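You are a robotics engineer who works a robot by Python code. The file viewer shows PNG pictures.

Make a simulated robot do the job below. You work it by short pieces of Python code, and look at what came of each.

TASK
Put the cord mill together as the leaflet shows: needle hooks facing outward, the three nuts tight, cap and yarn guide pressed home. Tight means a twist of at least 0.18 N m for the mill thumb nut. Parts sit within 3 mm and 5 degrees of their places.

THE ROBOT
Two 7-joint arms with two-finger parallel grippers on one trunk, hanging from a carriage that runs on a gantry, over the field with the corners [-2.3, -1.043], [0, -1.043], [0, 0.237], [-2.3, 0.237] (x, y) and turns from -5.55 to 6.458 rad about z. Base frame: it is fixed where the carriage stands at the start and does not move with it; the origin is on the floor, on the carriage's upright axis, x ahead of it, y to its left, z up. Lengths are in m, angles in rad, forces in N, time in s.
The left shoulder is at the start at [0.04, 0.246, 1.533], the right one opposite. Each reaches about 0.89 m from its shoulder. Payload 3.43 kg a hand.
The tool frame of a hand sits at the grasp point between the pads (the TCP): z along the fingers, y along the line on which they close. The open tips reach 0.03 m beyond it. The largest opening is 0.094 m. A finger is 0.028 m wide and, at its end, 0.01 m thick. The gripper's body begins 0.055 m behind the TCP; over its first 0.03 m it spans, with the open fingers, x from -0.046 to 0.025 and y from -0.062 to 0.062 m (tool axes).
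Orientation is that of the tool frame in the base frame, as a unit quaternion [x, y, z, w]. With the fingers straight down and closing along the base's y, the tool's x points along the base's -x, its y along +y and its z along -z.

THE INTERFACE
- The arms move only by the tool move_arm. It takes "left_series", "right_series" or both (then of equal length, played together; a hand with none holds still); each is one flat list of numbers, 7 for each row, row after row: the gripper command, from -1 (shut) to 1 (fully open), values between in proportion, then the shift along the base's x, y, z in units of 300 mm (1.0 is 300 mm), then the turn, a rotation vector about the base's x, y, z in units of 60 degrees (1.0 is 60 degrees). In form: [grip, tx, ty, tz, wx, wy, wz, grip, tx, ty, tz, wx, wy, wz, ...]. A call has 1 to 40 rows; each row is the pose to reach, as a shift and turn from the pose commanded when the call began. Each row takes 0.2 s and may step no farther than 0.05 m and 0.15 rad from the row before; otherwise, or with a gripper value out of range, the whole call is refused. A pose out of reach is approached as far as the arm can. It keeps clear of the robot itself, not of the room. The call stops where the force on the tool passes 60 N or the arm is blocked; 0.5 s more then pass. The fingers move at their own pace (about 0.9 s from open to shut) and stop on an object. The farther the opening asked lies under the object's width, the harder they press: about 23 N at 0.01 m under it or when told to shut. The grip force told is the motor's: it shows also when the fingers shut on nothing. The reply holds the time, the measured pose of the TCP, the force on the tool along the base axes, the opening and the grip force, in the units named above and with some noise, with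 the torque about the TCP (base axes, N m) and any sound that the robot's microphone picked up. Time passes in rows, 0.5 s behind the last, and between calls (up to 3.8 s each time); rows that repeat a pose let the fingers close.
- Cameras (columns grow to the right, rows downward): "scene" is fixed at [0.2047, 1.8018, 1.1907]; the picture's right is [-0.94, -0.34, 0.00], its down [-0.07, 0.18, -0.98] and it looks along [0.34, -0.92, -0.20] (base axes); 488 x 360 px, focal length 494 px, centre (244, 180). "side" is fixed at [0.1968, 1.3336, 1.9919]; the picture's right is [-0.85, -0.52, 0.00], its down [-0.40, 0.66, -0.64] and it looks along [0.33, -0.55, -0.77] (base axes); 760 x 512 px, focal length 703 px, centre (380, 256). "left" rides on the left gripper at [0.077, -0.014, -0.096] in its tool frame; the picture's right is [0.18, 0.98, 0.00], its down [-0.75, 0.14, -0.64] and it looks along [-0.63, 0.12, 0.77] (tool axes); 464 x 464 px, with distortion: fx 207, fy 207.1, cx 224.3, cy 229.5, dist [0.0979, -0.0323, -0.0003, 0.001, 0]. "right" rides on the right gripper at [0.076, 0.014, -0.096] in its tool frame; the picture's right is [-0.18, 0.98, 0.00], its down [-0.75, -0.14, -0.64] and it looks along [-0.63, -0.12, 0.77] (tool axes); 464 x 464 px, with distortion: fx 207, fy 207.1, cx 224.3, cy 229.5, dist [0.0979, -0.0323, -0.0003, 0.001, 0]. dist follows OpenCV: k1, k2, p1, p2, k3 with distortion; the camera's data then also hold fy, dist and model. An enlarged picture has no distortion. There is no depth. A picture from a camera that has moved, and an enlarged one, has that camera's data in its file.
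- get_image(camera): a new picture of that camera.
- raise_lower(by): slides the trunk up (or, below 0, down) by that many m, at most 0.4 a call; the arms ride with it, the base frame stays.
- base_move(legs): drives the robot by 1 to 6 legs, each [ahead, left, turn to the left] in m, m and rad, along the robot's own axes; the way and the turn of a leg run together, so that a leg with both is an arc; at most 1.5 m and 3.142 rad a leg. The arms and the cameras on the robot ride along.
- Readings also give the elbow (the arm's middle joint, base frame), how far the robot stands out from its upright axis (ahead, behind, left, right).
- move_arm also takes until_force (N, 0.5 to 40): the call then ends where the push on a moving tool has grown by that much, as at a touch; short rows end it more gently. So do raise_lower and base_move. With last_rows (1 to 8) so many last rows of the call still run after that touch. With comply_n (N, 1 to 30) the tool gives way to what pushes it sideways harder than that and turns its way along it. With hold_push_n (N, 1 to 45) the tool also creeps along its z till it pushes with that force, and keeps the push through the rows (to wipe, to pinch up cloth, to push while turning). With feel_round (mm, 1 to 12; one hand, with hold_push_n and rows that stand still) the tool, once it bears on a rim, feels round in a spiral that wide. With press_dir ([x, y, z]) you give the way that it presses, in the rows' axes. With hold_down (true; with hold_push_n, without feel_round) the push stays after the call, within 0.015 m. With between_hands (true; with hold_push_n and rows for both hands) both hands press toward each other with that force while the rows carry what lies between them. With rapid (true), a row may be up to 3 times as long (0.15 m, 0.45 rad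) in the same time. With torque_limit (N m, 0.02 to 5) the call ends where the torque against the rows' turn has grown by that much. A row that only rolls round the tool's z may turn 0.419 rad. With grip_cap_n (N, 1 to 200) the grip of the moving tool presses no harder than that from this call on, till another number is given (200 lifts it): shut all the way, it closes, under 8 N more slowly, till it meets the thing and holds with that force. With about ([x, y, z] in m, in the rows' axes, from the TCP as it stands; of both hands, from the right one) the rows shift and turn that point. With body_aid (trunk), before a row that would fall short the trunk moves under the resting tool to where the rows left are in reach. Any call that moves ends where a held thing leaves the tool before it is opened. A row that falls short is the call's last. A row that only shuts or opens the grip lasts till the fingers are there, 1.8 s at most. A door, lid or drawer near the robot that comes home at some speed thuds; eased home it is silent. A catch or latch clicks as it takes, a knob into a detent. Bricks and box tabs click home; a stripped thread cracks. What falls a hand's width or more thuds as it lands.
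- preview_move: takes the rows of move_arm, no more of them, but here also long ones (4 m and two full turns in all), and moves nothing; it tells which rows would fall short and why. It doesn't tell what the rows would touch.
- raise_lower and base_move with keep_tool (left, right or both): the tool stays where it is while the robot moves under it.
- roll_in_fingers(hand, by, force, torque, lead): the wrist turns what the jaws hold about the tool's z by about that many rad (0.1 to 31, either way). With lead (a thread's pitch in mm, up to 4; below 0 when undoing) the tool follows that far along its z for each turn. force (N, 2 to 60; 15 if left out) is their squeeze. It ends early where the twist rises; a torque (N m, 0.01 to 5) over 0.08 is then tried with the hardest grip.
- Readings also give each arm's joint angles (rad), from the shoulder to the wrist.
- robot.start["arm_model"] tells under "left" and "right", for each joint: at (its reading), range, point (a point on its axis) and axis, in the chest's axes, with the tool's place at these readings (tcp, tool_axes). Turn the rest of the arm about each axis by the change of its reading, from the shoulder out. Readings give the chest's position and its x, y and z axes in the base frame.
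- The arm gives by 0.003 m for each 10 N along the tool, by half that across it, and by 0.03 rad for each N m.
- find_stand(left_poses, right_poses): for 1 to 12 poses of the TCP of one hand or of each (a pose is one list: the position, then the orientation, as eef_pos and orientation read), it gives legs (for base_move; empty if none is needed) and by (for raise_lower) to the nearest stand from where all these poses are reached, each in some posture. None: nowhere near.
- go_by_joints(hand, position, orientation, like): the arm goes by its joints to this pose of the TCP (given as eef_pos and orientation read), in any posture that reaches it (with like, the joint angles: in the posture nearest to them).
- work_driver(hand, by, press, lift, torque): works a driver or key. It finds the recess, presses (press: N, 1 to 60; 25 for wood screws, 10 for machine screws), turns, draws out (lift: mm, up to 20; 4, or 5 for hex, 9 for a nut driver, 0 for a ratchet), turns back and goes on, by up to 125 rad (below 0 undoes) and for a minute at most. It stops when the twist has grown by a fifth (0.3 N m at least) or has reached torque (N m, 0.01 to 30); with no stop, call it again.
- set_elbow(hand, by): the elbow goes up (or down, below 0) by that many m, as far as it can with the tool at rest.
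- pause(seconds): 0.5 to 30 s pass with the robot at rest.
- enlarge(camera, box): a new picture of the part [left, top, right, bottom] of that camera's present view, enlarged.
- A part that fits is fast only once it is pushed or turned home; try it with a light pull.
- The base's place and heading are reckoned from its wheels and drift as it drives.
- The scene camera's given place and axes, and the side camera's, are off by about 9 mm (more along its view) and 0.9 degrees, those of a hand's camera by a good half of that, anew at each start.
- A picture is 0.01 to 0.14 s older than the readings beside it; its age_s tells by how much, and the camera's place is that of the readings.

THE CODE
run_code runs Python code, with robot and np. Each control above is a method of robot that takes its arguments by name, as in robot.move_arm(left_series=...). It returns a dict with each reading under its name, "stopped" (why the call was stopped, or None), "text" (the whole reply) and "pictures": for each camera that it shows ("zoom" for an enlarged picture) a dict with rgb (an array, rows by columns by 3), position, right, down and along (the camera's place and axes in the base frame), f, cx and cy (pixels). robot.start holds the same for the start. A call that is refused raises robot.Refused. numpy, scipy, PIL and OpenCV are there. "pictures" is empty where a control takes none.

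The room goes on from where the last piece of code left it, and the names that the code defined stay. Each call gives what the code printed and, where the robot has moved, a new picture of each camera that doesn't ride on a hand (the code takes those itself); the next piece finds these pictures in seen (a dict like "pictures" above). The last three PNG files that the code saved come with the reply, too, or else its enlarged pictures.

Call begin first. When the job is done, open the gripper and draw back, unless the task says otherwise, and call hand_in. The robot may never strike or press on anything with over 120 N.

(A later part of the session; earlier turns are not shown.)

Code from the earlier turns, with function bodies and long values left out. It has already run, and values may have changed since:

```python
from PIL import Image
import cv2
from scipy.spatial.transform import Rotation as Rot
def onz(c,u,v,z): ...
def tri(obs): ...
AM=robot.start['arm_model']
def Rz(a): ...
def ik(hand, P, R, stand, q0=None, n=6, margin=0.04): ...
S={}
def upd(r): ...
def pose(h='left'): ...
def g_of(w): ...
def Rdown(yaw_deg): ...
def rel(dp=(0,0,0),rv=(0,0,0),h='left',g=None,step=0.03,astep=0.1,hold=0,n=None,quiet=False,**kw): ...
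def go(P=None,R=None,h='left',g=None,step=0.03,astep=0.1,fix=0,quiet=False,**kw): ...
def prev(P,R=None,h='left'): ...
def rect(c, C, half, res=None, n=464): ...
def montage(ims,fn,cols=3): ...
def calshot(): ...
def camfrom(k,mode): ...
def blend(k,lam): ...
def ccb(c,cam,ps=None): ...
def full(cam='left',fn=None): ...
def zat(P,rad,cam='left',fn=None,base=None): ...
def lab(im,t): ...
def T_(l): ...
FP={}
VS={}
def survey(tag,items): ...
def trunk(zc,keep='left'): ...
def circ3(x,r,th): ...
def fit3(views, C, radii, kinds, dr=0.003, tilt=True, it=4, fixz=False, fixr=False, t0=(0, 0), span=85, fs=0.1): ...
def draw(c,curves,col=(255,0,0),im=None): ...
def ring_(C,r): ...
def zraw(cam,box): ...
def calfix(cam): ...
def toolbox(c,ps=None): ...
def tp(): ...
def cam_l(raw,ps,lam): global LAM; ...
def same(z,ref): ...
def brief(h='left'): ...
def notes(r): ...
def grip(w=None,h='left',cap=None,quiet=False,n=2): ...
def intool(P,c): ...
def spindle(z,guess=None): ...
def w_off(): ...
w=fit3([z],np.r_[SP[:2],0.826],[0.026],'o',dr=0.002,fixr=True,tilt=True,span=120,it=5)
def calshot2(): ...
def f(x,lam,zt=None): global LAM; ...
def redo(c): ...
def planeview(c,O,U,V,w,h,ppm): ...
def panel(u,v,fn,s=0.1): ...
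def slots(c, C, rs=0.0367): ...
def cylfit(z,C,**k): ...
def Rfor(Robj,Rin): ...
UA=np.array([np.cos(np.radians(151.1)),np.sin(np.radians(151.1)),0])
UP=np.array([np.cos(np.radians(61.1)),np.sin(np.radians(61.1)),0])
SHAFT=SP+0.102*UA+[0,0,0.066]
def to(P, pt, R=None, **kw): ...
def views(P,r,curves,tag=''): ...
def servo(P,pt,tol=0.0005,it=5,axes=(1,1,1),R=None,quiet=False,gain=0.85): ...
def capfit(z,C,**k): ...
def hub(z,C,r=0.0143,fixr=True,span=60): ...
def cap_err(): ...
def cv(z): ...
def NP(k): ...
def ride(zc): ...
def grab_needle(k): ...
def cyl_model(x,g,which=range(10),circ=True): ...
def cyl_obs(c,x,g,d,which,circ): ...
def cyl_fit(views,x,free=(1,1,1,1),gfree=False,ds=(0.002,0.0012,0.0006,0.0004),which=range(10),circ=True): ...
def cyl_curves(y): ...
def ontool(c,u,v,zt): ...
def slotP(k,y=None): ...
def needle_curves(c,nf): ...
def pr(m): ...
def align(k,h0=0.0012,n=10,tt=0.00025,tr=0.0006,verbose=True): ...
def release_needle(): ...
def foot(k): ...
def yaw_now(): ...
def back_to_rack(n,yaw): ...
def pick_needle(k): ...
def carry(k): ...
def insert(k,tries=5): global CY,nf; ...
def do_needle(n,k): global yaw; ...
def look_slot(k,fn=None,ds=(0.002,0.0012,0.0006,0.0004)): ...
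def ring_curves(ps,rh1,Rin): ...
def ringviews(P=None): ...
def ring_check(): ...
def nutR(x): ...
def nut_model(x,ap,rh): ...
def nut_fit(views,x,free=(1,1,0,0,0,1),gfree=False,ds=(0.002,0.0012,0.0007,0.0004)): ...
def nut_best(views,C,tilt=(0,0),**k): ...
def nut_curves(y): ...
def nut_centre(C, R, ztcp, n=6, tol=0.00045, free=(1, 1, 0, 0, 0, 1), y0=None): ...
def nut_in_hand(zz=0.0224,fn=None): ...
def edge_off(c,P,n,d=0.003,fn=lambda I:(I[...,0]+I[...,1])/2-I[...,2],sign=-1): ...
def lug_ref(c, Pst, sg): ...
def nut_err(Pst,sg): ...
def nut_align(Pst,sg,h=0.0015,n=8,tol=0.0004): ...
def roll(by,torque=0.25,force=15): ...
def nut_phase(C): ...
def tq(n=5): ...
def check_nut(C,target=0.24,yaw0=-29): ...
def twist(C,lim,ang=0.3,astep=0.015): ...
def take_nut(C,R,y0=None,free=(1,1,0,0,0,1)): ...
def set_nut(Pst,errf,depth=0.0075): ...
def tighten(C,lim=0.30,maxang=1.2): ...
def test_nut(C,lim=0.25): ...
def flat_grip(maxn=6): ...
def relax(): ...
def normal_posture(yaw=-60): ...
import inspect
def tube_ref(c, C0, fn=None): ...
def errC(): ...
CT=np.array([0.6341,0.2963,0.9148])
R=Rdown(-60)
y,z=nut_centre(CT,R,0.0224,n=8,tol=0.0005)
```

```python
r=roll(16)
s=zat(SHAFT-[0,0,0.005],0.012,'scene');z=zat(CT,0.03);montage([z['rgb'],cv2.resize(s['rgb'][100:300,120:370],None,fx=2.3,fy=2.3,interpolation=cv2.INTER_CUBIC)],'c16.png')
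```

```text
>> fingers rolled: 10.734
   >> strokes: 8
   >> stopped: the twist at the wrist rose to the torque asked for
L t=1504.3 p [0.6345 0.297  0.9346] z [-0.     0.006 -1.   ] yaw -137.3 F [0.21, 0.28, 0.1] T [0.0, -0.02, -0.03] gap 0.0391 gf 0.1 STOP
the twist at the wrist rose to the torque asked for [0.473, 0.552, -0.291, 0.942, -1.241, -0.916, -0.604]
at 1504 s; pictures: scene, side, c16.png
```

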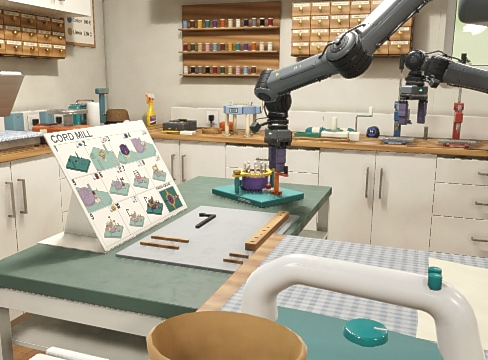

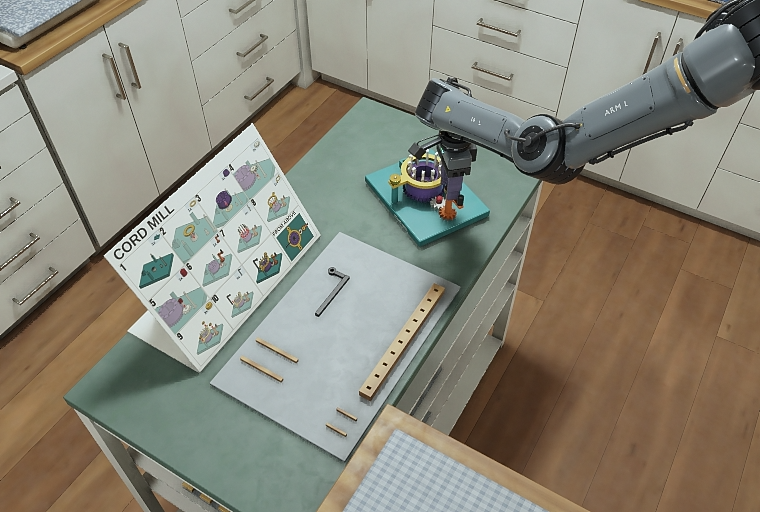

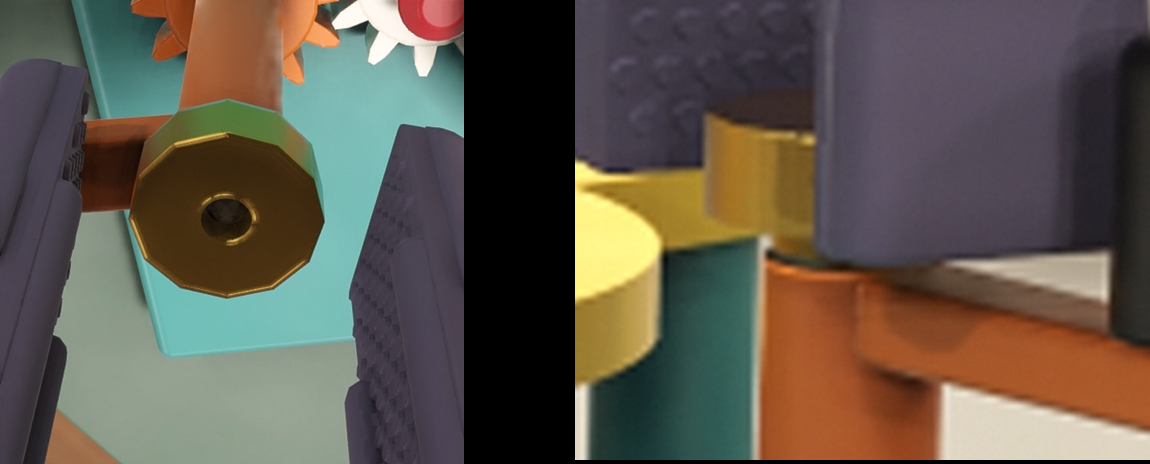

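```python
CT=np.array([0.6340,0.2964,0.9131]);R=Rdown(yaw_now())
grip(0.033,quiet=True)
y,z=nut_centre(CT,R,0.0215,n=6,tol=0.0005);CT=y[:3].copy()
ok=flat_grip();print(ok);brief()
if ok:
    relax();twist(CT,0.25,0.15)
```

```text
nut in tool [ 0.35 -0.26 21.09] {'n': 50, 'of': 55, 'med': 0.022}
   yaw -137.3 gap 0.0238
   yaw -128.2 gap 0.0241
   yaw -119.1 gap 0.0249
   yaw -110.1 gap 0.0249
   yaw -101.0 gap 0.0247
   yaw -91.9 gap 0.0234
True
L t=1521.1 p [0.6334 0.2965 0.9328] z [-0.006  0.    -1.   ] yaw -91.9 F [0.23, -0.31, -0.32] T [-0.03, 0.03, 0.12] gap 0.0234 gf 23.3 
   at rest 0.010
   >> stopped in row 3 (left hand): the torque grew by the amount asked; the commanded pose is now the measured one
  limit 0.25: hand turned 0.3 nut turned -0.2, Tz -0.01 then -0.007 [0.7, 0.3, -0.1] True
at 1528 s; pictures: scene, side, 2624_zoom.png, 2649_zoom.png, 2652_zoom.png
```

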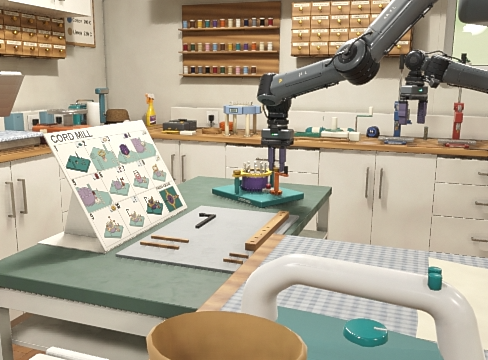

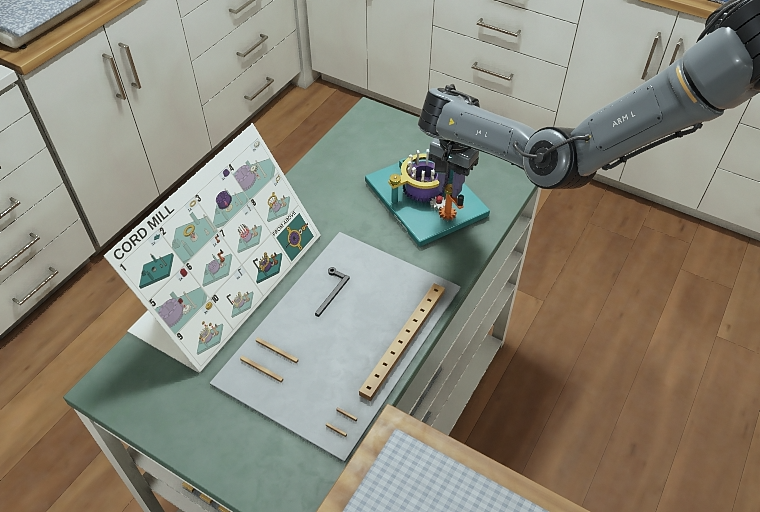

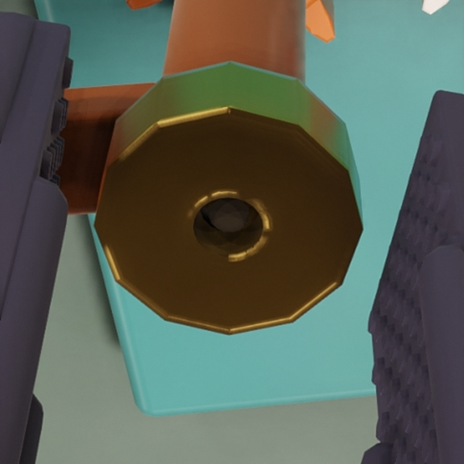

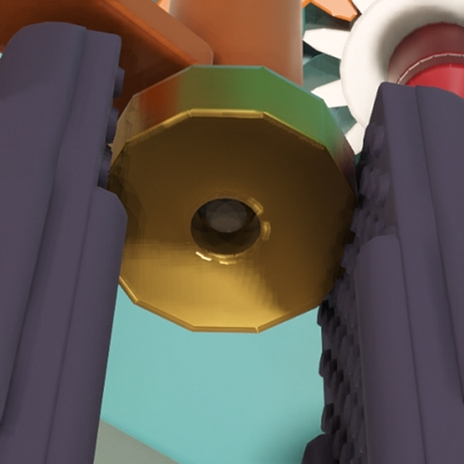

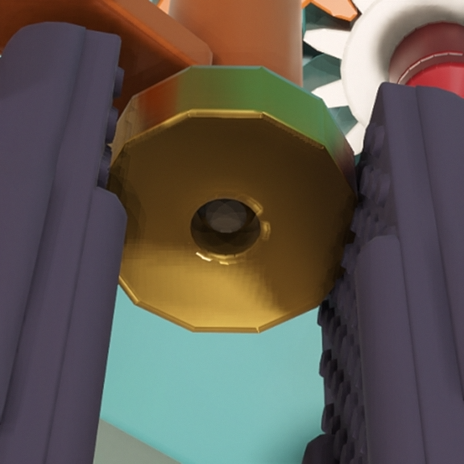

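```python
relax();twist(CT,0.27,0.15,astep=0.01)
relax()
grip(0.036)
ride(1.545);brief()
s=zat(SHAFT-[0,0,0.005],0.012,'scene');Image.fromarray(cv2.resize(s['rgb'][100:300,120:370],None,fx=3,fy=3,interpolation=cv2.INTER_CUBIC)).save('c17.png')
```

```text
at rest 0.017
   >> stopped in row 3 (left hand): the torque grew by the amount asked; the commanded pose is now the measured one
  limit 0.27: hand turned 0.2 nut turned 0.3, Tz 0.02 then 0.020 [0.1, 0.3, 0.4] True
   at rest 0.027
L t=1536.8 p [0.6334 0.2965 0.9328] z [-0.003  0.    -1.   ] yaw -92.3 F [-0.13, -0.24, -0.01] T [0.0, -0.01, -0.01] gap 0.0363 gf 0.1 
L t=1538.0 p [0.6349 0.297  0.9784] z [-0.003  0.    -1.   ] yaw -92.3 F [0.2, 0.2, -0.5] T [0.02, 0.01, 0.0] gap 0.0363 gf 0.1
at 1538 s; pictures: scene, side, c17.png
```

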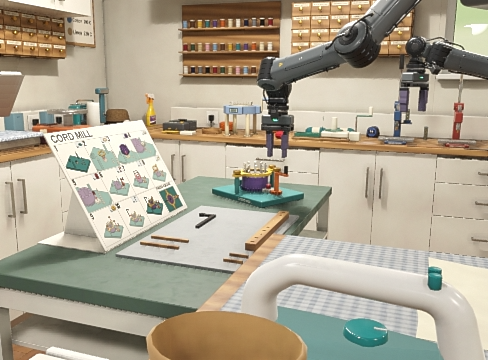

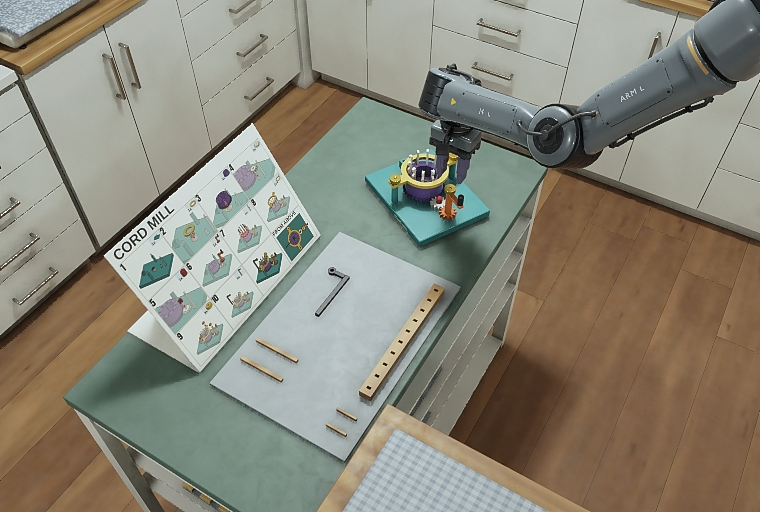

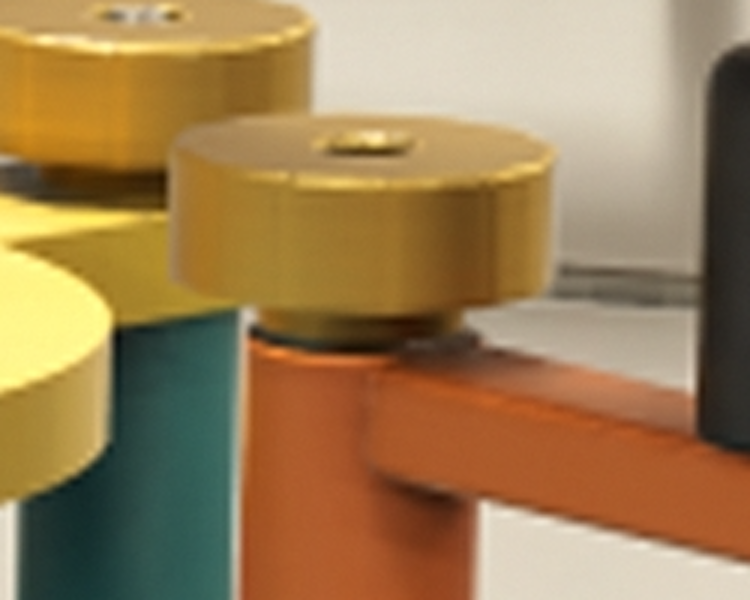

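```python
normal_posture(-60)
go([0.70,0.60,1.04],Rdown(0),step=0.03,hold=1)
ride(1.44);
go([0.76,0.60,0.93],Rdown(0),g=1.0,step=0.02,hold=3)
GC=np.array([0.75,0.60,0.812])
VG=[zat(GC,0.075)]
go([0.75,0.60,0.93],Rdown(-90),step=0.02,hold=3);VG.append(zat(GC,0.075))
go([0.75,0.58,0.93],Rdown(90),step=0.02,hold=3);VG.append(zat(GC,0.075))
montage([v['rgb'] for v in VG],'g1.png')
montage([rect(v,np.r_[GC[:2],0.816],0.07) for v in VG],'g2.png')
```

```text
L t=1543.0 p [0.6204 0.5205 1.0446] z [-0.003 -0.001 -1.   ] yaw -59.9 F [0.3, 0.4, -0.2] T [-0.01, 0.01, -0.01] gap 0.0363 gf 0.1 
[0.15, 0.143, 0.853, 1.489, -0.14, -1.7, -1.173]
L t=1545.8 p [0.6982 0.5979 1.0411] z [-0.     0.008 -1.   ] yaw 0.1 F [0.2, -0.1, 0.2] T [0.0, 0.02, 0.01] gap 0.0363 gf 0.0 
L t=1549.1 p [0.7587 0.6022 0.9292] z [-0.    -0.004 -1.   ] yaw -0.1 F [0.56, -0.23, -0.44] T [0.01, 0.02, 0.0] gap 0.0933 gf 0.0 
L t=1553.0 p [0.752  0.6012 0.9305] z [ 0.001 -0.001 -1.   ] yaw -90.0 F [0.18, 0.04, 0.3] T [-0.01, 0.0, -0.03] gap 0.0933 gf 0.0 
L t=1560.1 p [0.7494 0.5776 0.9297] z [ 0.003 -0.003 -1.   ] yaw 90.0 F [-0.11, 0.04, -0.07] T [-0.01, -0.04, -0.03] gap 0.0933 gf 0.0
at 1560 s; pictures: scene, side, g1.png, g2.png
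```

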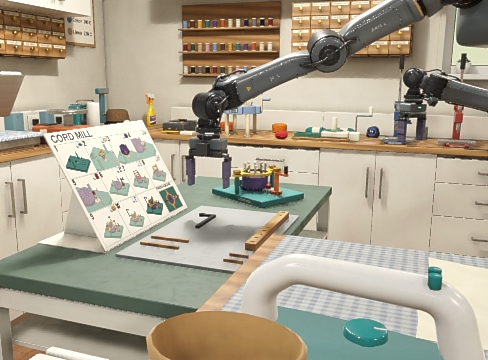

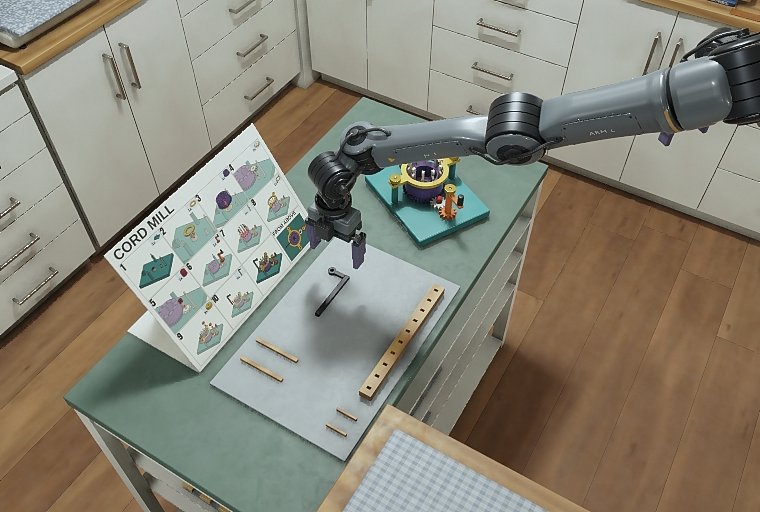

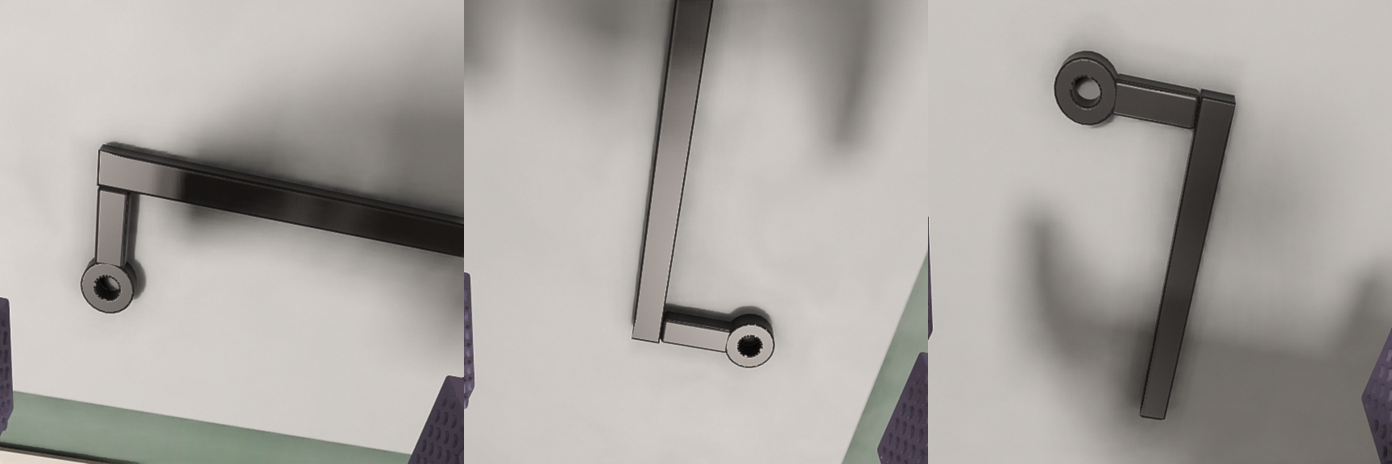

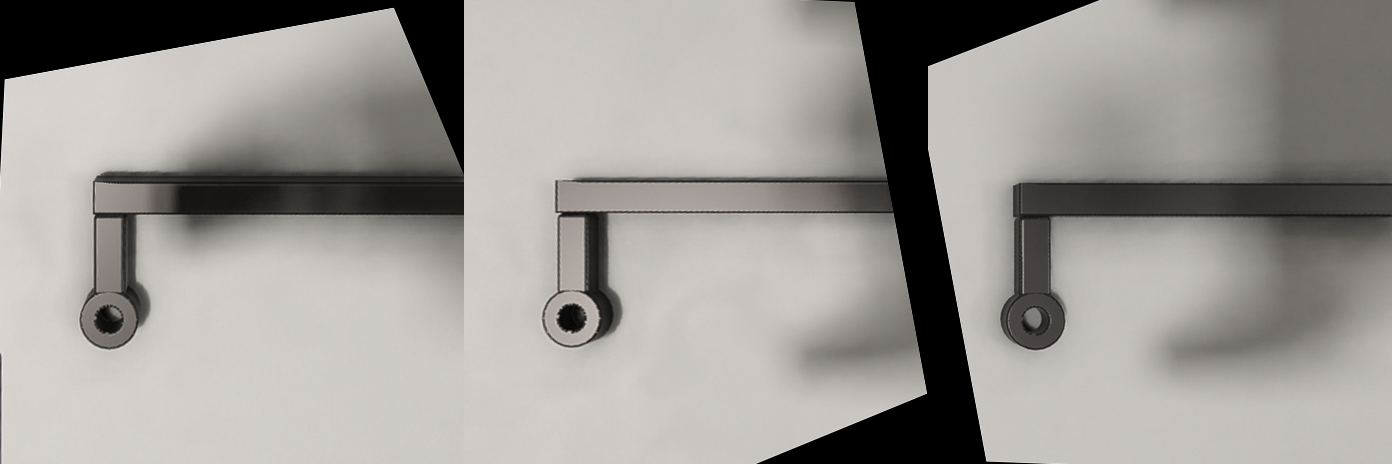

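```python
E0=onz(VG[2],(213+238)/2,417,0.815) if onz.__code__.co_argcount==4 else None
print(E0)
go([0.739,0.665,0.885],Rdown(-90),step=0.02,hold=3)
ZE=[zat(E0,0.016)]
go([0.739,0.675,0.885],Rdown(0),step=0.02,hold=3);ZE.append(zat(E0,0.016));VG.append(zat([0.75,0.62,0.812],0.085))
go([0.745,0.565,0.885],Rdown(0),step=0.02,hold=3);ZK=[zat([0.755,0.565,0.813],0.033)]
go([0.750,0.565,0.885],Rdown(90),step=0.02,hold=3);ZK.append(zat([0.755,0.565,0.813],0.033))
montage([v['rgb'] for v in ZE],'g3.png');montage([v['rgb'] for v in ZK],'g4.png')
```

```text
[0.7397 0.6753 0.815 ]
   >> left hand out of reach, approached as far as the arm can: row 21 (row 21: the arm is stretched; short by 0.004 m and 0.105 rad)
L t=1564.5 p [0.7401 0.6344 0.9017] z [ 0.004 -0.003 -1.   ] yaw -22.1 F [0.0, -0.4, -0.2] T [-0.04, -0.01, 0.0] gap 0.0933 gf 0.2 
Traceback (most recent call last):
  File "code152", line 3, in <module>
    go([0.739,0.665,0.885],Rdown(-90),step=0.02,hold=3)
    ~~^^^^^^^^^^^^^^^^^^^^^^^^^^^^^^^^^^^^^^^^^^^^^^^^^
  File "code9", line 36, in go
    r=rel(P-p,rv,h,g,step,astep,quiet=True,**kw)
  File "code9", line 29, in rel
    r=upd(robot.move_arm(**{h+'_series':flat(rows)},**kw));notes(r)
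                                                           ~~~~~^^^
  File "code32", line 11, in notes
    if bad: brief(); raise Short()
                     ^^^^^^^^^^^^^
Short
at 1565 s; pictures: scene, side
```

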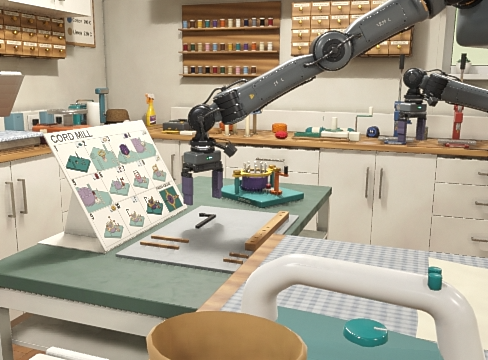

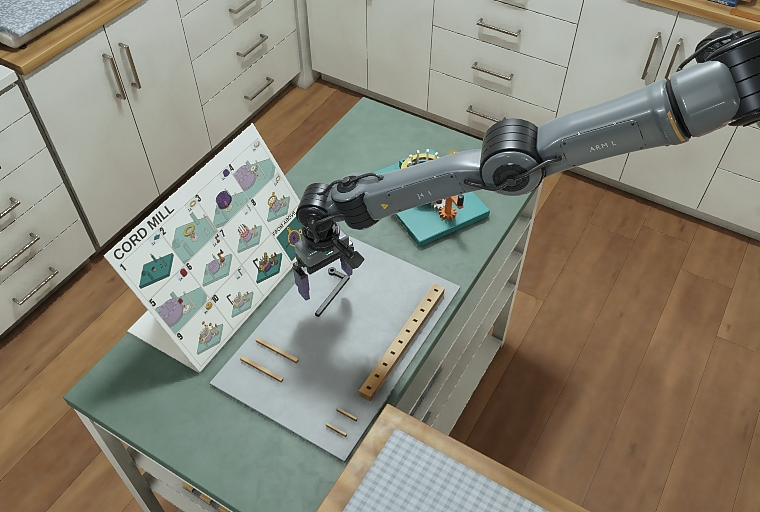

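```python
rel([-0.01,-0.005,0.03],step=0.015)
trunk(1.375);print(S['left_joint angles'])
go([0.739,0.665,0.885],Rdown(-90),step=0.02,hold=3)
ZE=[zat(E0,0.016)]
go([0.739,0.675,0.885],Rdown(0),step=0.02,hold=3);ZE.append(zat(E0,0.016));VG.append(zat([0.75,0.62,0.812],0.085))
go([0.745,0.565,0.885],Rdown(0),step=0.02,hold=3);ZK=[zat([0.755,0.565,0.813],0.033)]
go([0.750,0.565,0.885],Rdown(90),step=0.02,hold=3);ZK.append(zat([0.755,0.565,0.813],0.033))
montage([v['rgb'] for v in ZE],'g3.png');montage([v['rgb'] for v in ZK],'g4.png')
```

```text
L t=1565.6 p [0.729  0.6272 0.9325] z [ 0.004 -0.001 -1.   ] yaw -22.1 F [0.0, 0.7, 0.1] T [0.04, 0.0, -0.01] gap 0.0933 gf 0.1 
[0.422, 0.529, 0.852, 0.981, -0.045, -1.641, -0.71]
L t=1570.3 p [0.738  0.6651 0.8833] z [-0.001  0.001 -1.   ] yaw -90.3 F [0.01, -0.14, -0.34] T [0.0, 0.0, -0.03] gap 0.0933 gf 0.1 
L t=1574.2 p [0.7394 0.6745 0.8867] z [ 0.002 -0.002 -1.   ] yaw -0.0 F [-0.2, -0.24, -0.07] T [0.01, 0.0, -0.01] gap 0.0933 gf 0.1 
L t=1576.3 p [0.7466 0.5639 0.8886] z [ 0.     0.008 -1.   ] yaw -0.1 F [-0.11, -0.16, 0.19] T [-0.01, 0.01, 0.02] gap 0.0933 gf 0.1 
L t=1580.1 p [0.7483 0.5661 0.8828] z [ 0.003  0.    -1.   ] yaw 90.3 F [-0.07, -0.16, 0.16] T [-0.03, -0.01, -0.01] gap 0.0933 gf 0.0
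at 1580 s; pictures: scene, side, g3.png, g4.png
```

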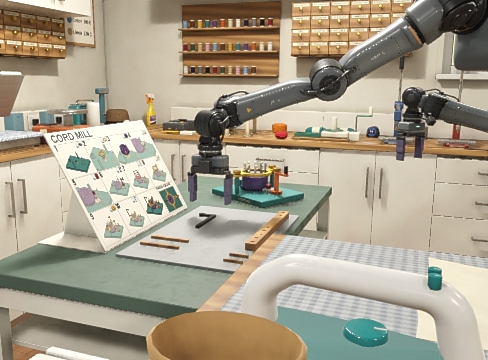

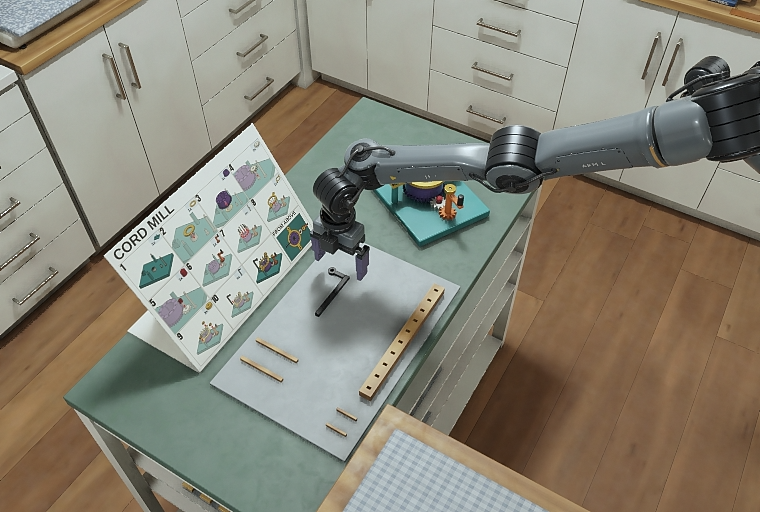

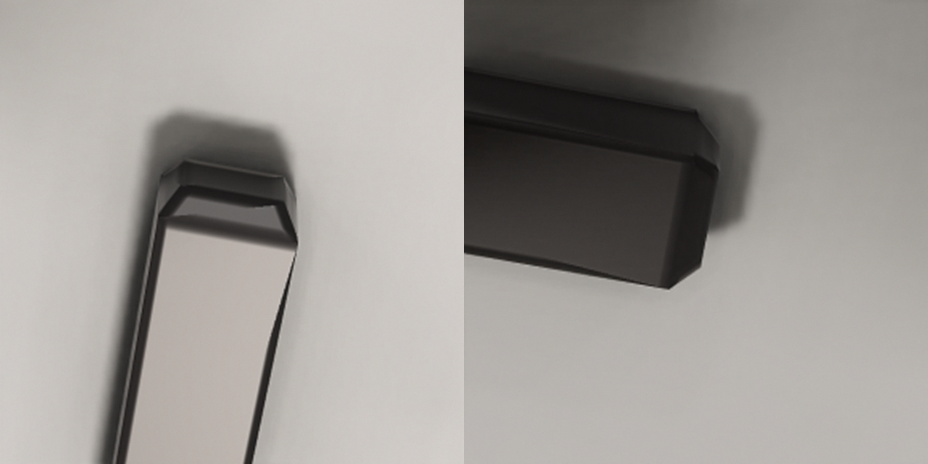

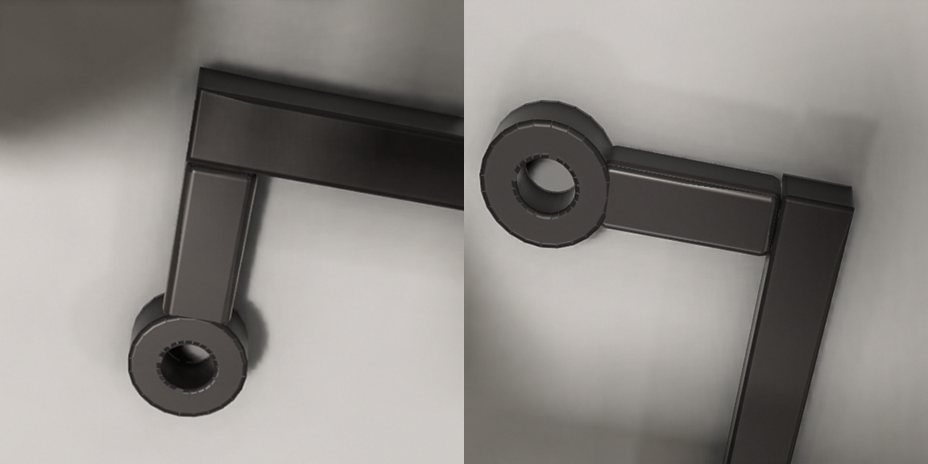

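```python
for nm,o in dict(tipTopXp=[(ZE[0],298,243),(ZE[1],205,290)],tipTopXm=[(ZE[0],160,218),(ZE[1],230,157)],tipBotXm=[(ZE[0],161,177),(ZE[1],232,111)],face=[(ZE[0],283,204),(ZE[1],237,266)],
   headTopXm=[(ZK[0],199,90),(ZK[1],389,208)],headBotXm=[(ZK[0],201,67),(ZK[1],388,187)],eye=[(ZK[0],188,367),(ZK[1],81,185)]).items():
    p,res=tri(o);print(nm,p.round(4),np.round(np.array(res)*1e3,2))
print(onz(ZK[1],319,198,0.8165),onz(ZK[1],389,208,0.8165))
rel([0,0,0.11],step=0.03)
SK=np.array(FP['socket']);print(SK)
go([SK[0],SK[1],1.0],Rdown(61.1),g=g_of(0.06),step=0.03,hold=1)
trunk(1.42)
go([SK[0]+0.005,SK[1]-0.003,0.955],Rdown(61.1),step=0.01,hold=3)
VS=[zat(SK,0.02)];w=zat(SK,0.07)
montage([VS[0]['rgb'],w['rgb']],'s1.png');print(S['left_joint angles'])
```

```text
tipTopXp [0.7448 0.6743 0.8139] [0.39 0.39]
tipTopXm [0.7349 0.6743 0.8137] [0.33 0.33]
tipBotXm [0.7347 0.6743 0.8062] [0.34 0.34]
face [0.7433 0.6763 0.8124] [0.37 0.37]
headTopXm [0.7346 0.557  0.8158] [0.39 0.39]
headBotXm [0.7343 0.557  0.8084] [0.33 0.33]
eye [0.7762 0.5617 0.8159] [0.35 0.35]
[0.7441 0.5568 0.8165] [0.7344 0.5563 0.8165]
L t=1581.5 p [0.7503 0.5669 0.9893] z [ 0.003  0.    -1.   ] yaw 90.2 F [0.1, 0.4, -0.3] T [0.0, -0.03, -0.03] gap 0.0933 gf 0.0 
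[0.7974 0.2062 0.8441]
L t=1584.7 p [0.7936 0.2053 1.0036] z [ 0.003  0.002 -1.   ] yaw 61.1 F [0.7, 0.2, 0.0] T [0.03, -0.02, 0.0] gap 0.0595 gf 0.1 
   >> left hand out of reach, approached as far as the arm can: row 3 (row 3: the arm is stretched; short by 0.012 m and 0.0 rad)
L t=1587.1 p [0.7947 0.2055 0.987 ] z [ 0.004 -0.002 -1.   ] yaw 61.1 F [-0.8, 0.8, 0.4] T [0.03, -0.04, 0.0] gap 0.0595 gf 0.1 
Traceback (most recent call last):
  File "code154", line 9, in <module>
    go([SK[0]+0.005,SK[1]-0.003,0.955],Rdown(61.1),step=0.01,hold=3)
    ~~^^^^^^^^^^^^^^^^^^^^^^^^^^^^^^^^^^^^^^^^^^^^^^^^^^^^^^^^^^^^^^
  File "code9", line 36, in go
    r=rel(P-p,rv,h,g,step,astep,quiet=True,**kw)
  File "code9", line 29, in rel
    r=upd(robot.move_arm(**{h+'_series':flat(rows)},**kw));notes(r)
                                                           ~~~~~^^^
  File "code32", line 11, in notes
    if bad: brief(); raise Short()
                     ^^^^^^^^^^^^^
Short
at 1587 s; pictures: scene, side
```

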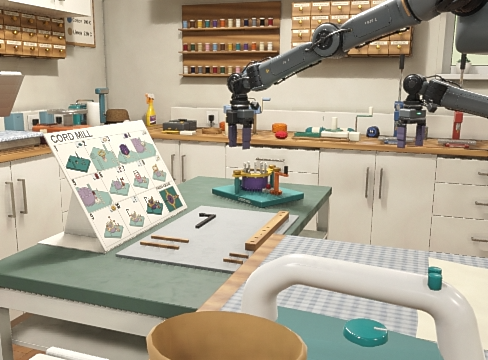

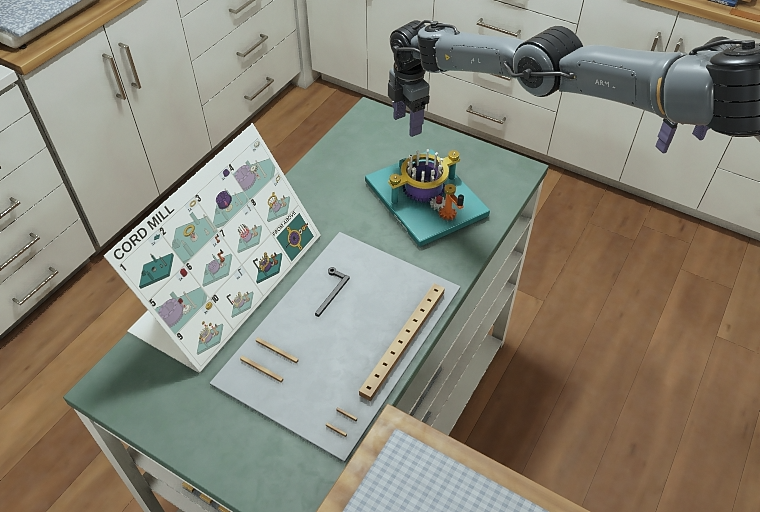

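```python
trunk(1.35);print(S['left_joint angles'],S['chest position'])
go([SK[0]+0.003,SK[1]-0.002,0.955],Rdown(61.1),step=0.01,hold=3)
VS=[zat(SK,0.02)];w=zat(SK,0.07)
print(S['left_joint angles'])
go([SK[0]+0.003,SK[1]-0.002,0.955],Rdown(151.1),step=0.01,hold=3);VS.append(zat(SK,0.02))
print(S['left_joint angles'])
montage([VS[0]['rgb'],VS[1]['rgb'],w['rgb']],'s1.png')
```

```text
[0.958, 0.206, 0.126, 0.654, 0.243, -1.625, 1.182] [0.0003, 0.2342, 1.3519]
L t=1590.2 p [0.8017 0.2053 0.9551] z [-0.006 -0.001 -1.   ] yaw 61.2 F [-0.01, 0.1, -0.08] T [0.01, 0.02, -0.01] gap 0.0595 gf 0.1 
[1.044, 0.211, 0.148, 0.421, 0.206, -1.48, 1.201]
L t=1594.1 p [0.8006 0.204  0.9535] z [-0.007  0.006 -1.   ] yaw 151.2 F [0.32, 0.13, 0.05] T [0.0, -0.04, 0.01] gap 0.0595 gf 0.0 
[1.155, 0.195, 0.171, 0.223, 0.421, -1.377, 2.574]
at 1594 s; pictures: scene, side, s1.png
```

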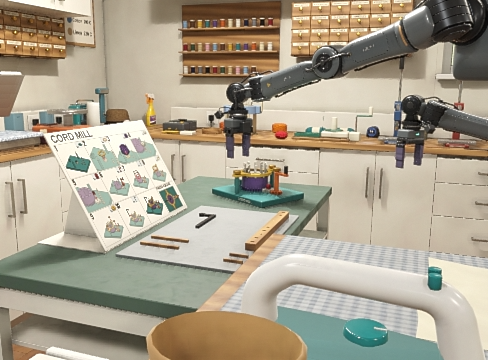

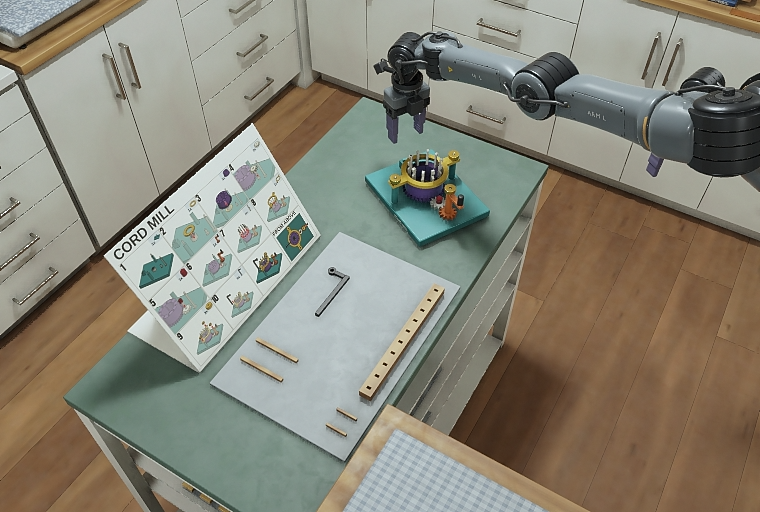

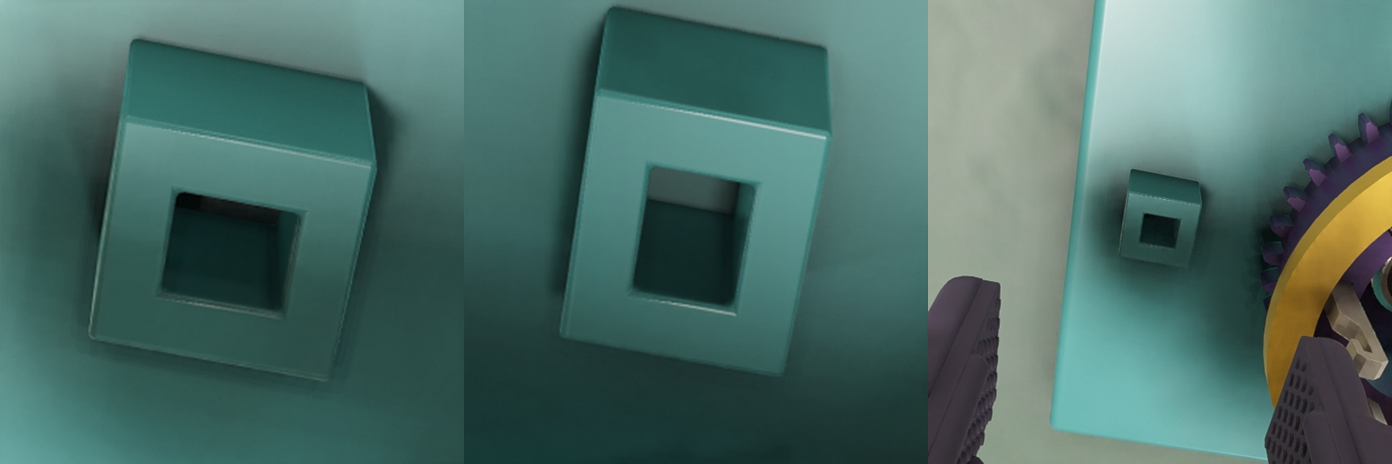

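```python
o0=[(127,116),(377,164),(327,381),(89,337)];o1=[(132,90),(368,134),(319,376),(96,335)]
for v,o in((VS[0],o0),(VS[1],o1)):
    P=np.array([onz(v,*q,0.844) for q in o]);print(P.mean(0).round(4),[(round(float((q-P.mean(0))@UA*1e3),1),round(float((q-P.mean(0))@UP*1e3),1)) for q in P])
for v,o in((VS[0],[(176,192),(302,214),(281,313),(161,293)]),(VS[1],[(185,166),(292,185),(270,309),(168,289)])):
    P=np.array([onz(v,*q,0.844) for q in o]);print(P.mean(0).round(4),[(round(float((q-P.mean(0))@UA*1e3),1),round(float((q-P.mean(0))@UP*1e3),1)) for q in P])
print([ (j['range']) for j in robot.start['arm_model']['left']['joints']] if 'joints' in robot.start['arm_model']['left'] else robot.start['arm_model']['left'])
```

```text
[0.7982 0.2078 0.844 ] [(-10.7, -9.9), (10.9, -9.8), (10.8, 9.9), (-11.0, 9.8)]
[0.7971 0.2069 0.844 ] [(-10.7, 9.9), (-10.8, -9.8), (10.8, -10.0), (10.7, 9.9)]
[0.7982 0.2079 0.844 ] [(-5.6, -4.4), (5.5, -4.6), (5.4, 4.4), (-5.3, 4.6)]
[0.797  0.2069 0.844 ] [(-5.4, 4.6), (-5.5, -4.4), (5.5, -4.6), (5.4, 4.4)]
{'at': [-0.52098, -0.00785, 0.09529, 2.23036, 0.28309, -1.71636, -0.36669], 'range': [[-1.15192, 2.96706], [-0.40143, 2.56563], [-2.56563, 2.56563], [0.03491, 2.51327], [-1.46608, 1.46608], [-2.00713, 2.00713], [-3.00197, 3.00197]], 'point': [[0.04, 0.1732, 0.0], [0.04, 0.2462, 0.0], [-0.0106, 0.2454, -0.0881], [-0.1016, 0.2465, -0.3093], [0.182, 0.2708, -0.3008], [0.2542, 0.2985, -0.2895], [0.2542, 0.2985, -0.3445]], 'axis': [[0.0, -1.0, 0.0], [0.8673, 0.0, -0.4977], [0.4977, 0.0078, 0.8673], [0.0864, -0.9954, -0.0406], [-0.1355, -0.0521, 0.9894], [0.3586, -0.9335, 0.0], [-0.0001, -0.0001, 1.0]], 'slides': [False, False, False, False, False, False, False], 'tcp': [0.2542, 0.2985, -0.4795], 'tool_axes': [[-1.0, 0.0, -0.0001], [0.0, 1.0, 0.0001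], [0.0001, 0.0001, -1.0]]}
at 1594 s; pictures: none, as the robot has not moved
```

```python
SK=np.array([0.7977,0.2073,0.844]);ez=np.array([0,0,1.])
Rg0=np.c_[[1,0,0],[0,0,-1.],[0,1,0]]  # placeholder
# guide frame: x=arm, z=leg (tip->head), y=z cross x
def gframe(arm,leg): return np.c_[arm,np.cross(leg,arm),leg]
Gp=gframe(np.array([1.,0,0]),np.array([0,-1.,0]));Gi=gframe(UA,ez)
TIP=np.array([0.7397,0.6765,0.812])
def plan(th,sg=0.034):
    Rp=Rot.from_rotvec([np.radians(th),0,0]).as_matrix()@Rdown(-90)
    corner=np.array([0.7397,0.557+sg,0.8088])   # lowest finger corner
    Pp=corner-Rp@np.array([-0.014,0,0.030])
    Rin=Rp.T@Gp;tin=Rp.T@(TIP-Pp)
    Ri=Gi@Rin.T;Pi=lambda h:SK+ez*h-Ri@tin
    return Rp,Pp,Ri,Pi
rg=np.array(AM['left']['range'])
for st in [(0,0.235,-0.598),(0,0.235,-1.0),(0,0.1,-0.8),(0,0.05,-0.6)]:
  for th in (40,50):
    Rp,Pp,Ri,Pi=plan(th)
    for zc in (1.35,1.45):
        out=[]
        for P,R in((Pp,Rp),(Pi(0.02),Ri),(Pi(-0.02),Ri)):
            e,q=ik('left',P,R,st+(zc,),q0=np.array([0.5,0.2,0.2,1.2,0,-1.2,0.]),n=3,margin=0.12);out.append('%.1f %s'%(e*1e3,np.round(q,1)))
        print(st,th,zc,*out,sep=' | ')
```

```text
(0, 0.235, -0.598) | 40 | 1.35 | 0.0 [ 0.5  0.7 -0.2  0.7 -0.4 -1.4 -0.8] | 1.6 [ 1.2 -0.1  2.3  0.2  0.   1.3 -1.2] | 13.5 [ 1.2 -0.1  2.2  0.2  0.   1.2 -1.2]
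(0, 0.235, -0.598) | 40 | 1.45 | 25.1 [ 0.7  0.5 -0.3  0.2  0.  -1.  -1.1] | 34.3 [ 1.1 -0.1  2.2  0.2  0.   1.1 -1.1] | 50.0 [ 1.1 -0.1  2.2  0.2  0.   1.  -1.1]
(0, 0.235, -0.598) | 50 | 1.35 | 0.0 [ 0.6  0.7 -0.5  0.5 -0.3 -1.4 -0.8] | 0.0 [ 1.   0.1 -0.7  0.4  0.4 -1.5  1.5] | 3.7 [ 1.2 -0.   2.4  0.2  0.   1.2 -1.3]
(0, 0.235, -0.598) | 50 | 1.45 | 36.2 [ 0.7  0.5 -0.5  0.2  0.  -1.1 -1. ] | 23.1 [ 1.2 -0.   2.4  0.2  0.   1.1 -1.2] | 38.1 [ 1.1 -0.   2.4  0.2  0.   1.  -1.2]
(0, 0.235, -1.0) | 40 | 1.35 | 0.0 [-0.3  0.7  0.7  1.  -0.3 -1.5 -1. ] | 0.0 [ 0.5  0.8 -0.6  1.1  0.6 -1.9  1.5] | 0.0 [ 0.6  0.6 -0.7  0.9  0.9 -1.7  1.3]
(0, 0.235, -1.0) | 40 | 1.45 | 0.0 [ 0.1  0.8  0.3  0.3 -0.1 -1.  -1.1] | 0.0 [ 0.6  0.5 -0.5  0.6  0.7 -1.5  1.4] | 0.0 [ 0.7  0.4 -0.5  0.3  0.5 -1.3  1.6]
(0, 0.235, -1.0) | 50 | 1.35 | 0.0 [-0.2  0.8  0.4  0.9 -0.5 -1.5 -0.7] | 0.0 [ 0.4  0.7 -0.3  1.2  0.6 -1.8  1.4] | 0.0 [ 0.5  0.6 -0.4  1.   0.8 -1.7  1.2]
(0, 0.235, -1.0) | 50 | 1.45 | 8.8 [ 0.2  0.7  0.   0.2  0.  -1.1 -1. ] | 0.0 [ 0.5  0.5 -0.3  0.7  0.8 -1.5  1.2] | 0.0 [ 0.6  0.4 -0.2  0.6  0.6 -1.3  1.3]
(0, 0.1, -0.8) | 40 | 1.35 | 0.0 [ 0.   0.9  0.3  0.6 -0.4 -1.2 -1. ] | 0.0 [ 0.5  0.8 -0.7  1.2  0.7 -1.8  1.3] | 0.0 [ 0.5  0.6 -0.7  1.   0.9 -1.6  1.1]
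(0, 0.1, -0.8) | 40 | 1.45 | 31.6 [ 0.3  0.8  0.2  0.2  0.  -0.8 -1.3] | 0.0 [ 0.5  0.5 -0.5  0.7  0.8 -1.4  1.2] | 0.0 [ 0.6  0.4 -0.5  0.5  0.7 -1.2  1.3]
(0, 0.1, -0.8) | 50 | 1.35 | 0.0 [ 0.1  0.9  0.   0.5 -0.3 -1.2 -0.9] | 0.0 [ 0.4  0.7 -0.4  1.2  0.7 -1.8  1.2] | 0.0 [ 0.5  0.6 -0.4  1.1  0.9 -1.6  1. ]
(0, 0.1, -0.8) | 50 | 1.45 | 37.8 [ 0.3  0.8 -0.1  0.2  0.  -0.9 -1.1] | 0.0 [ 0.5  0.5 -0.3  0.8  0.8 -1.4  1. ] | 0.0 [ 0.5  0.4 -0.2  0.6  0.7 -1.2  1.1]
(0, 0.05, -0.6) | 40 | 1.35 | 7.6 [ 0.6  0.8 -0.1  0.2  0.  -1.  -1.5] | 0.0 [ 0.7  0.5 -0.8  0.9  1.  -1.6  0.9] | 0.0 [ 0.7  0.4 -0.7  0.7  1.  -1.4  0.9]
(0, 0.05, -0.6) | 40 | 1.45 | 54.6 [ 0.5  0.7 -0.1  0.2  0.  -0.8 -1.4] | 0.0 [ 0.7  0.3 -0.6  0.4  0.7 -1.2  1.2] | 0.0 [ 0.8  0.3 -0.8  0.2  0.2 -1.2  1.8]
(0, 0.05, -0.6) | 50 | 1.35 | 11.2 [ 0.6  0.8 -0.3  0.2  0.  -1.  -1.3] | 0.0 [ 0.6  0.6 -0.5  1.   0.7 -1.7  1.1] | 0.0 [ 0.6  0.4 -0.5  0.9  0.9 -1.5  0.9]
(0, 0.05, -0.6) | 50 | 1.45 | 59.9 [ 0.5  0.7 -0.3  0.2  0.  -0.8 -1.2] | 0.0 [ 0.7  0.3 -0.3  0.6  0.8 -1.2  1. ] | 0.0 [ 0.8  0.3 -0.4  0.4  0.5 -1.1  1.2]
at 1594 s; pictures: none, as the robot has not moved
```

```python
go([0.76,0.27,1.02],Rdown(61.1),step=0.025)
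ride(1.42)
go([0.62,0.50,1.09],Rdown(0),step=0.03)
r=upd(robot.base_move(legs=[[0,0,-0.42]]));print(r['stopped'],S['robot x, y, heading']);brief()
print(S['right_eef_pos'],S['left_joint angles'])
go([SK[0],SK[1],1.05],Rdown(61.1),step=0.03)
ride(1.40)
go([SK[0]+0.003,SK[1]-0.002,0.955],Rdown(61.1),step=0.01,hold=3)
VS2=[zat(SK,0.025)];print(S['left_joint angles'])
go([SK[0]+0.003,SK[1]-0.002,0.955],Rdown(151.1),step=0.01,hold=3);VS2.append(zat(SK,0.025))
def sock_curves(C,a=0):
    u=Rz(a)@UA;v=Rz(a)@UP;sq=np.array([[-1,-1],[1,-1],[1,1],[-1,1],[-1,-1]])
    return [C+sq[:,:1]*u*0.0108+sq[:,1:]*v*0.0098,C+sq[:,:1]*u*0.0054+sq[:,1:]*v*0.0044]
montage([draw(v,sock_curves(SK)) for v in VS2],'s2.png')
```

```text
L t=1597.8 p [0.7586 0.2703 1.0212] z [-0.005 -0.003 -1.   ] yaw 60.8 F [1.0, 0.1, -0.1] T [0.01, 0.01, 0.01] gap 0.0595 gf 0.1 
   >> left hand out of reach, approached as far as the arm can: row 4 (row 4: joint 6 at its end (1 is at the shoulder); short by 0.021 m and 0.087 rad)
L t=1600.4 p [0.7212 0.3366 1.092 ] z [ 0.003 -0.003 -1.   ] yaw 43.5 F [0.0, -0.3, 0.1] T [-0.02, 0.03, 0.0] gap 0.0595 gf 0.0 
Traceback (most recent call last):
  File "code158", line 3, in <module>
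    go([0.62,0.50,1.09],Rdown(0),step=0.03)
    ~~^^^^^^^^^^^^^^^^^^^^^^^^^^^^^^^^^^^^^
  File "code9", line 36, in go
    r=rel(P-p,rv,h,g,step,astep,quiet=True,**kw)
  File "code9", line 29, in rel
    r=upd(robot.move_arm(**{h+'_series':flat(rows)},**kw));notes(r)
                                                           ~~~~~^^^
  File "code32", line 11, in notes
    if bad: brief(); raise Short()
                     ^^^^^^^^^^^^^
Short
at 1600 s; pictures: scene, side
```

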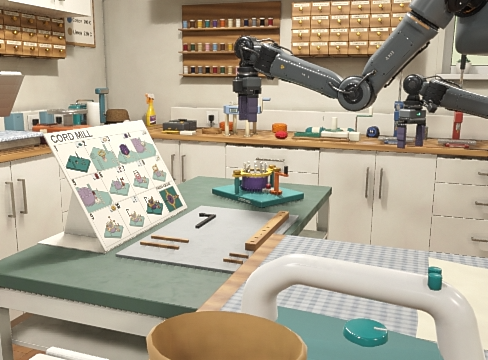

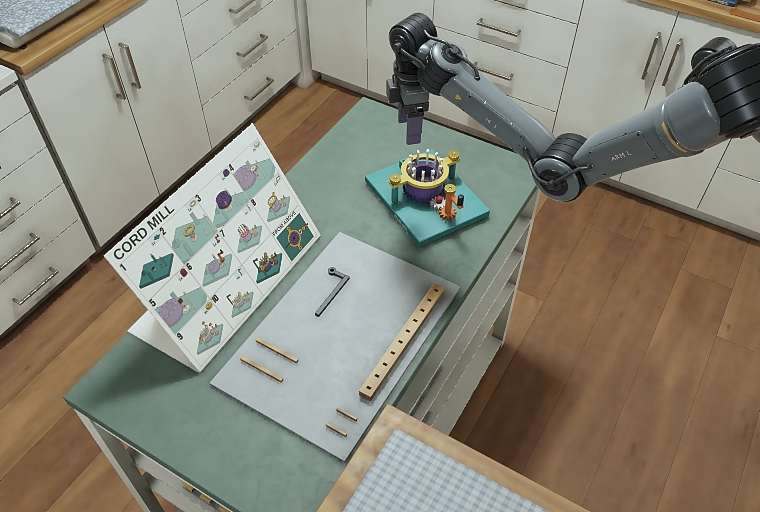

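```python
ride(1.45)
r=upd(robot.base_move(legs=[[0,0,-0.42]]));print(r['stopped'],S['robot x, y, heading']);brief()
print(S['right_eef_pos'],S['left_joint angles'])
go([0.76,0.08,1.03],Rdown(40),step=0.03)
go([SK[0],SK[1],1.02],Rdown(61.1),step=0.03)
ride(1.42)
go([SK[0]+0.003,SK[1]-0.002,0.955],Rdown(61.1),step=0.01,hold=3)
VS2=[zat(SK,0.025)];print(S['left_joint angles'])
go([SK[0]+0.003,SK[1]-0.002,0.955],Rdown(151.1),step=0.01,hold=3);VS2.append(zat(SK,0.025))
def sock_curves(C,a=0):
    u=Rz(a)@UA;v=Rz(a)@UP;sq=np.array([[-1,-1],[1,-1],[1,1],[-1,1],[-1,-1]])
    return [C+sq[:,:1]*u*0.0108+sq[:,1:]*v*0.0098,C+sq[:,:1]*u*0.0054+sq[:,1:]*v*0.0044]
montage([draw(v,sock_curves(SK)) for v in VS2],'s2.png')
```

```text
None [-0.0001, 0.2334, -1.011]
L t=1603.2 p [0.7002 0.0354 1.1222] z [-0.002 -0.002 -1.   ] yaw 19.5 F [-0.4, -0.1, 0.1] T [0.02, -0.01, -0.01] gap 0.0595 gf 0.1 
[0.1042, -0.1252, 1.0186] [0.557, 0.23, 0.419, 1.417, -0.08, -2.014, 0.953]
L t=1604.5 p [0.7622 0.0803 1.0322] z [-0.004  0.001 -1.   ] yaw 40.0 F [0.3, 0.6, 0.3] T [0.02, 0.03, 0.02] gap 0.0595 gf 0.1 
L t=1606.0 p [0.7974 0.205  1.0171] z [ 0.01  -0.001 -1.   ] yaw 61.3 F [0.9, -0.4, -0.5] T [0.01, -0.01, 0.01] gap 0.0595 gf 0.1 
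L t=1608.5 p [0.8018 0.2036 0.9546] z [-0.004 -0.005 -1.   ] yaw 61.1 F [0.19, 0.22, -0.52] T [0.0, 0.02, 0.02] gap 0.0595 gf 0.2 
[0.489, 0.424, 0.661, 0.955, 0.211, -1.595, 1.1]
L t=1612.3 p [0.801  0.2042 0.9567] z [-0.007 -0.002 -1.   ] yaw 151.0 F [0.05, -0.17, -0.25] T [-0.02, 0.0, 0.02] gap 0.0595 gf 0.0
at 1612 s; pictures: scene, side, s2.png
```

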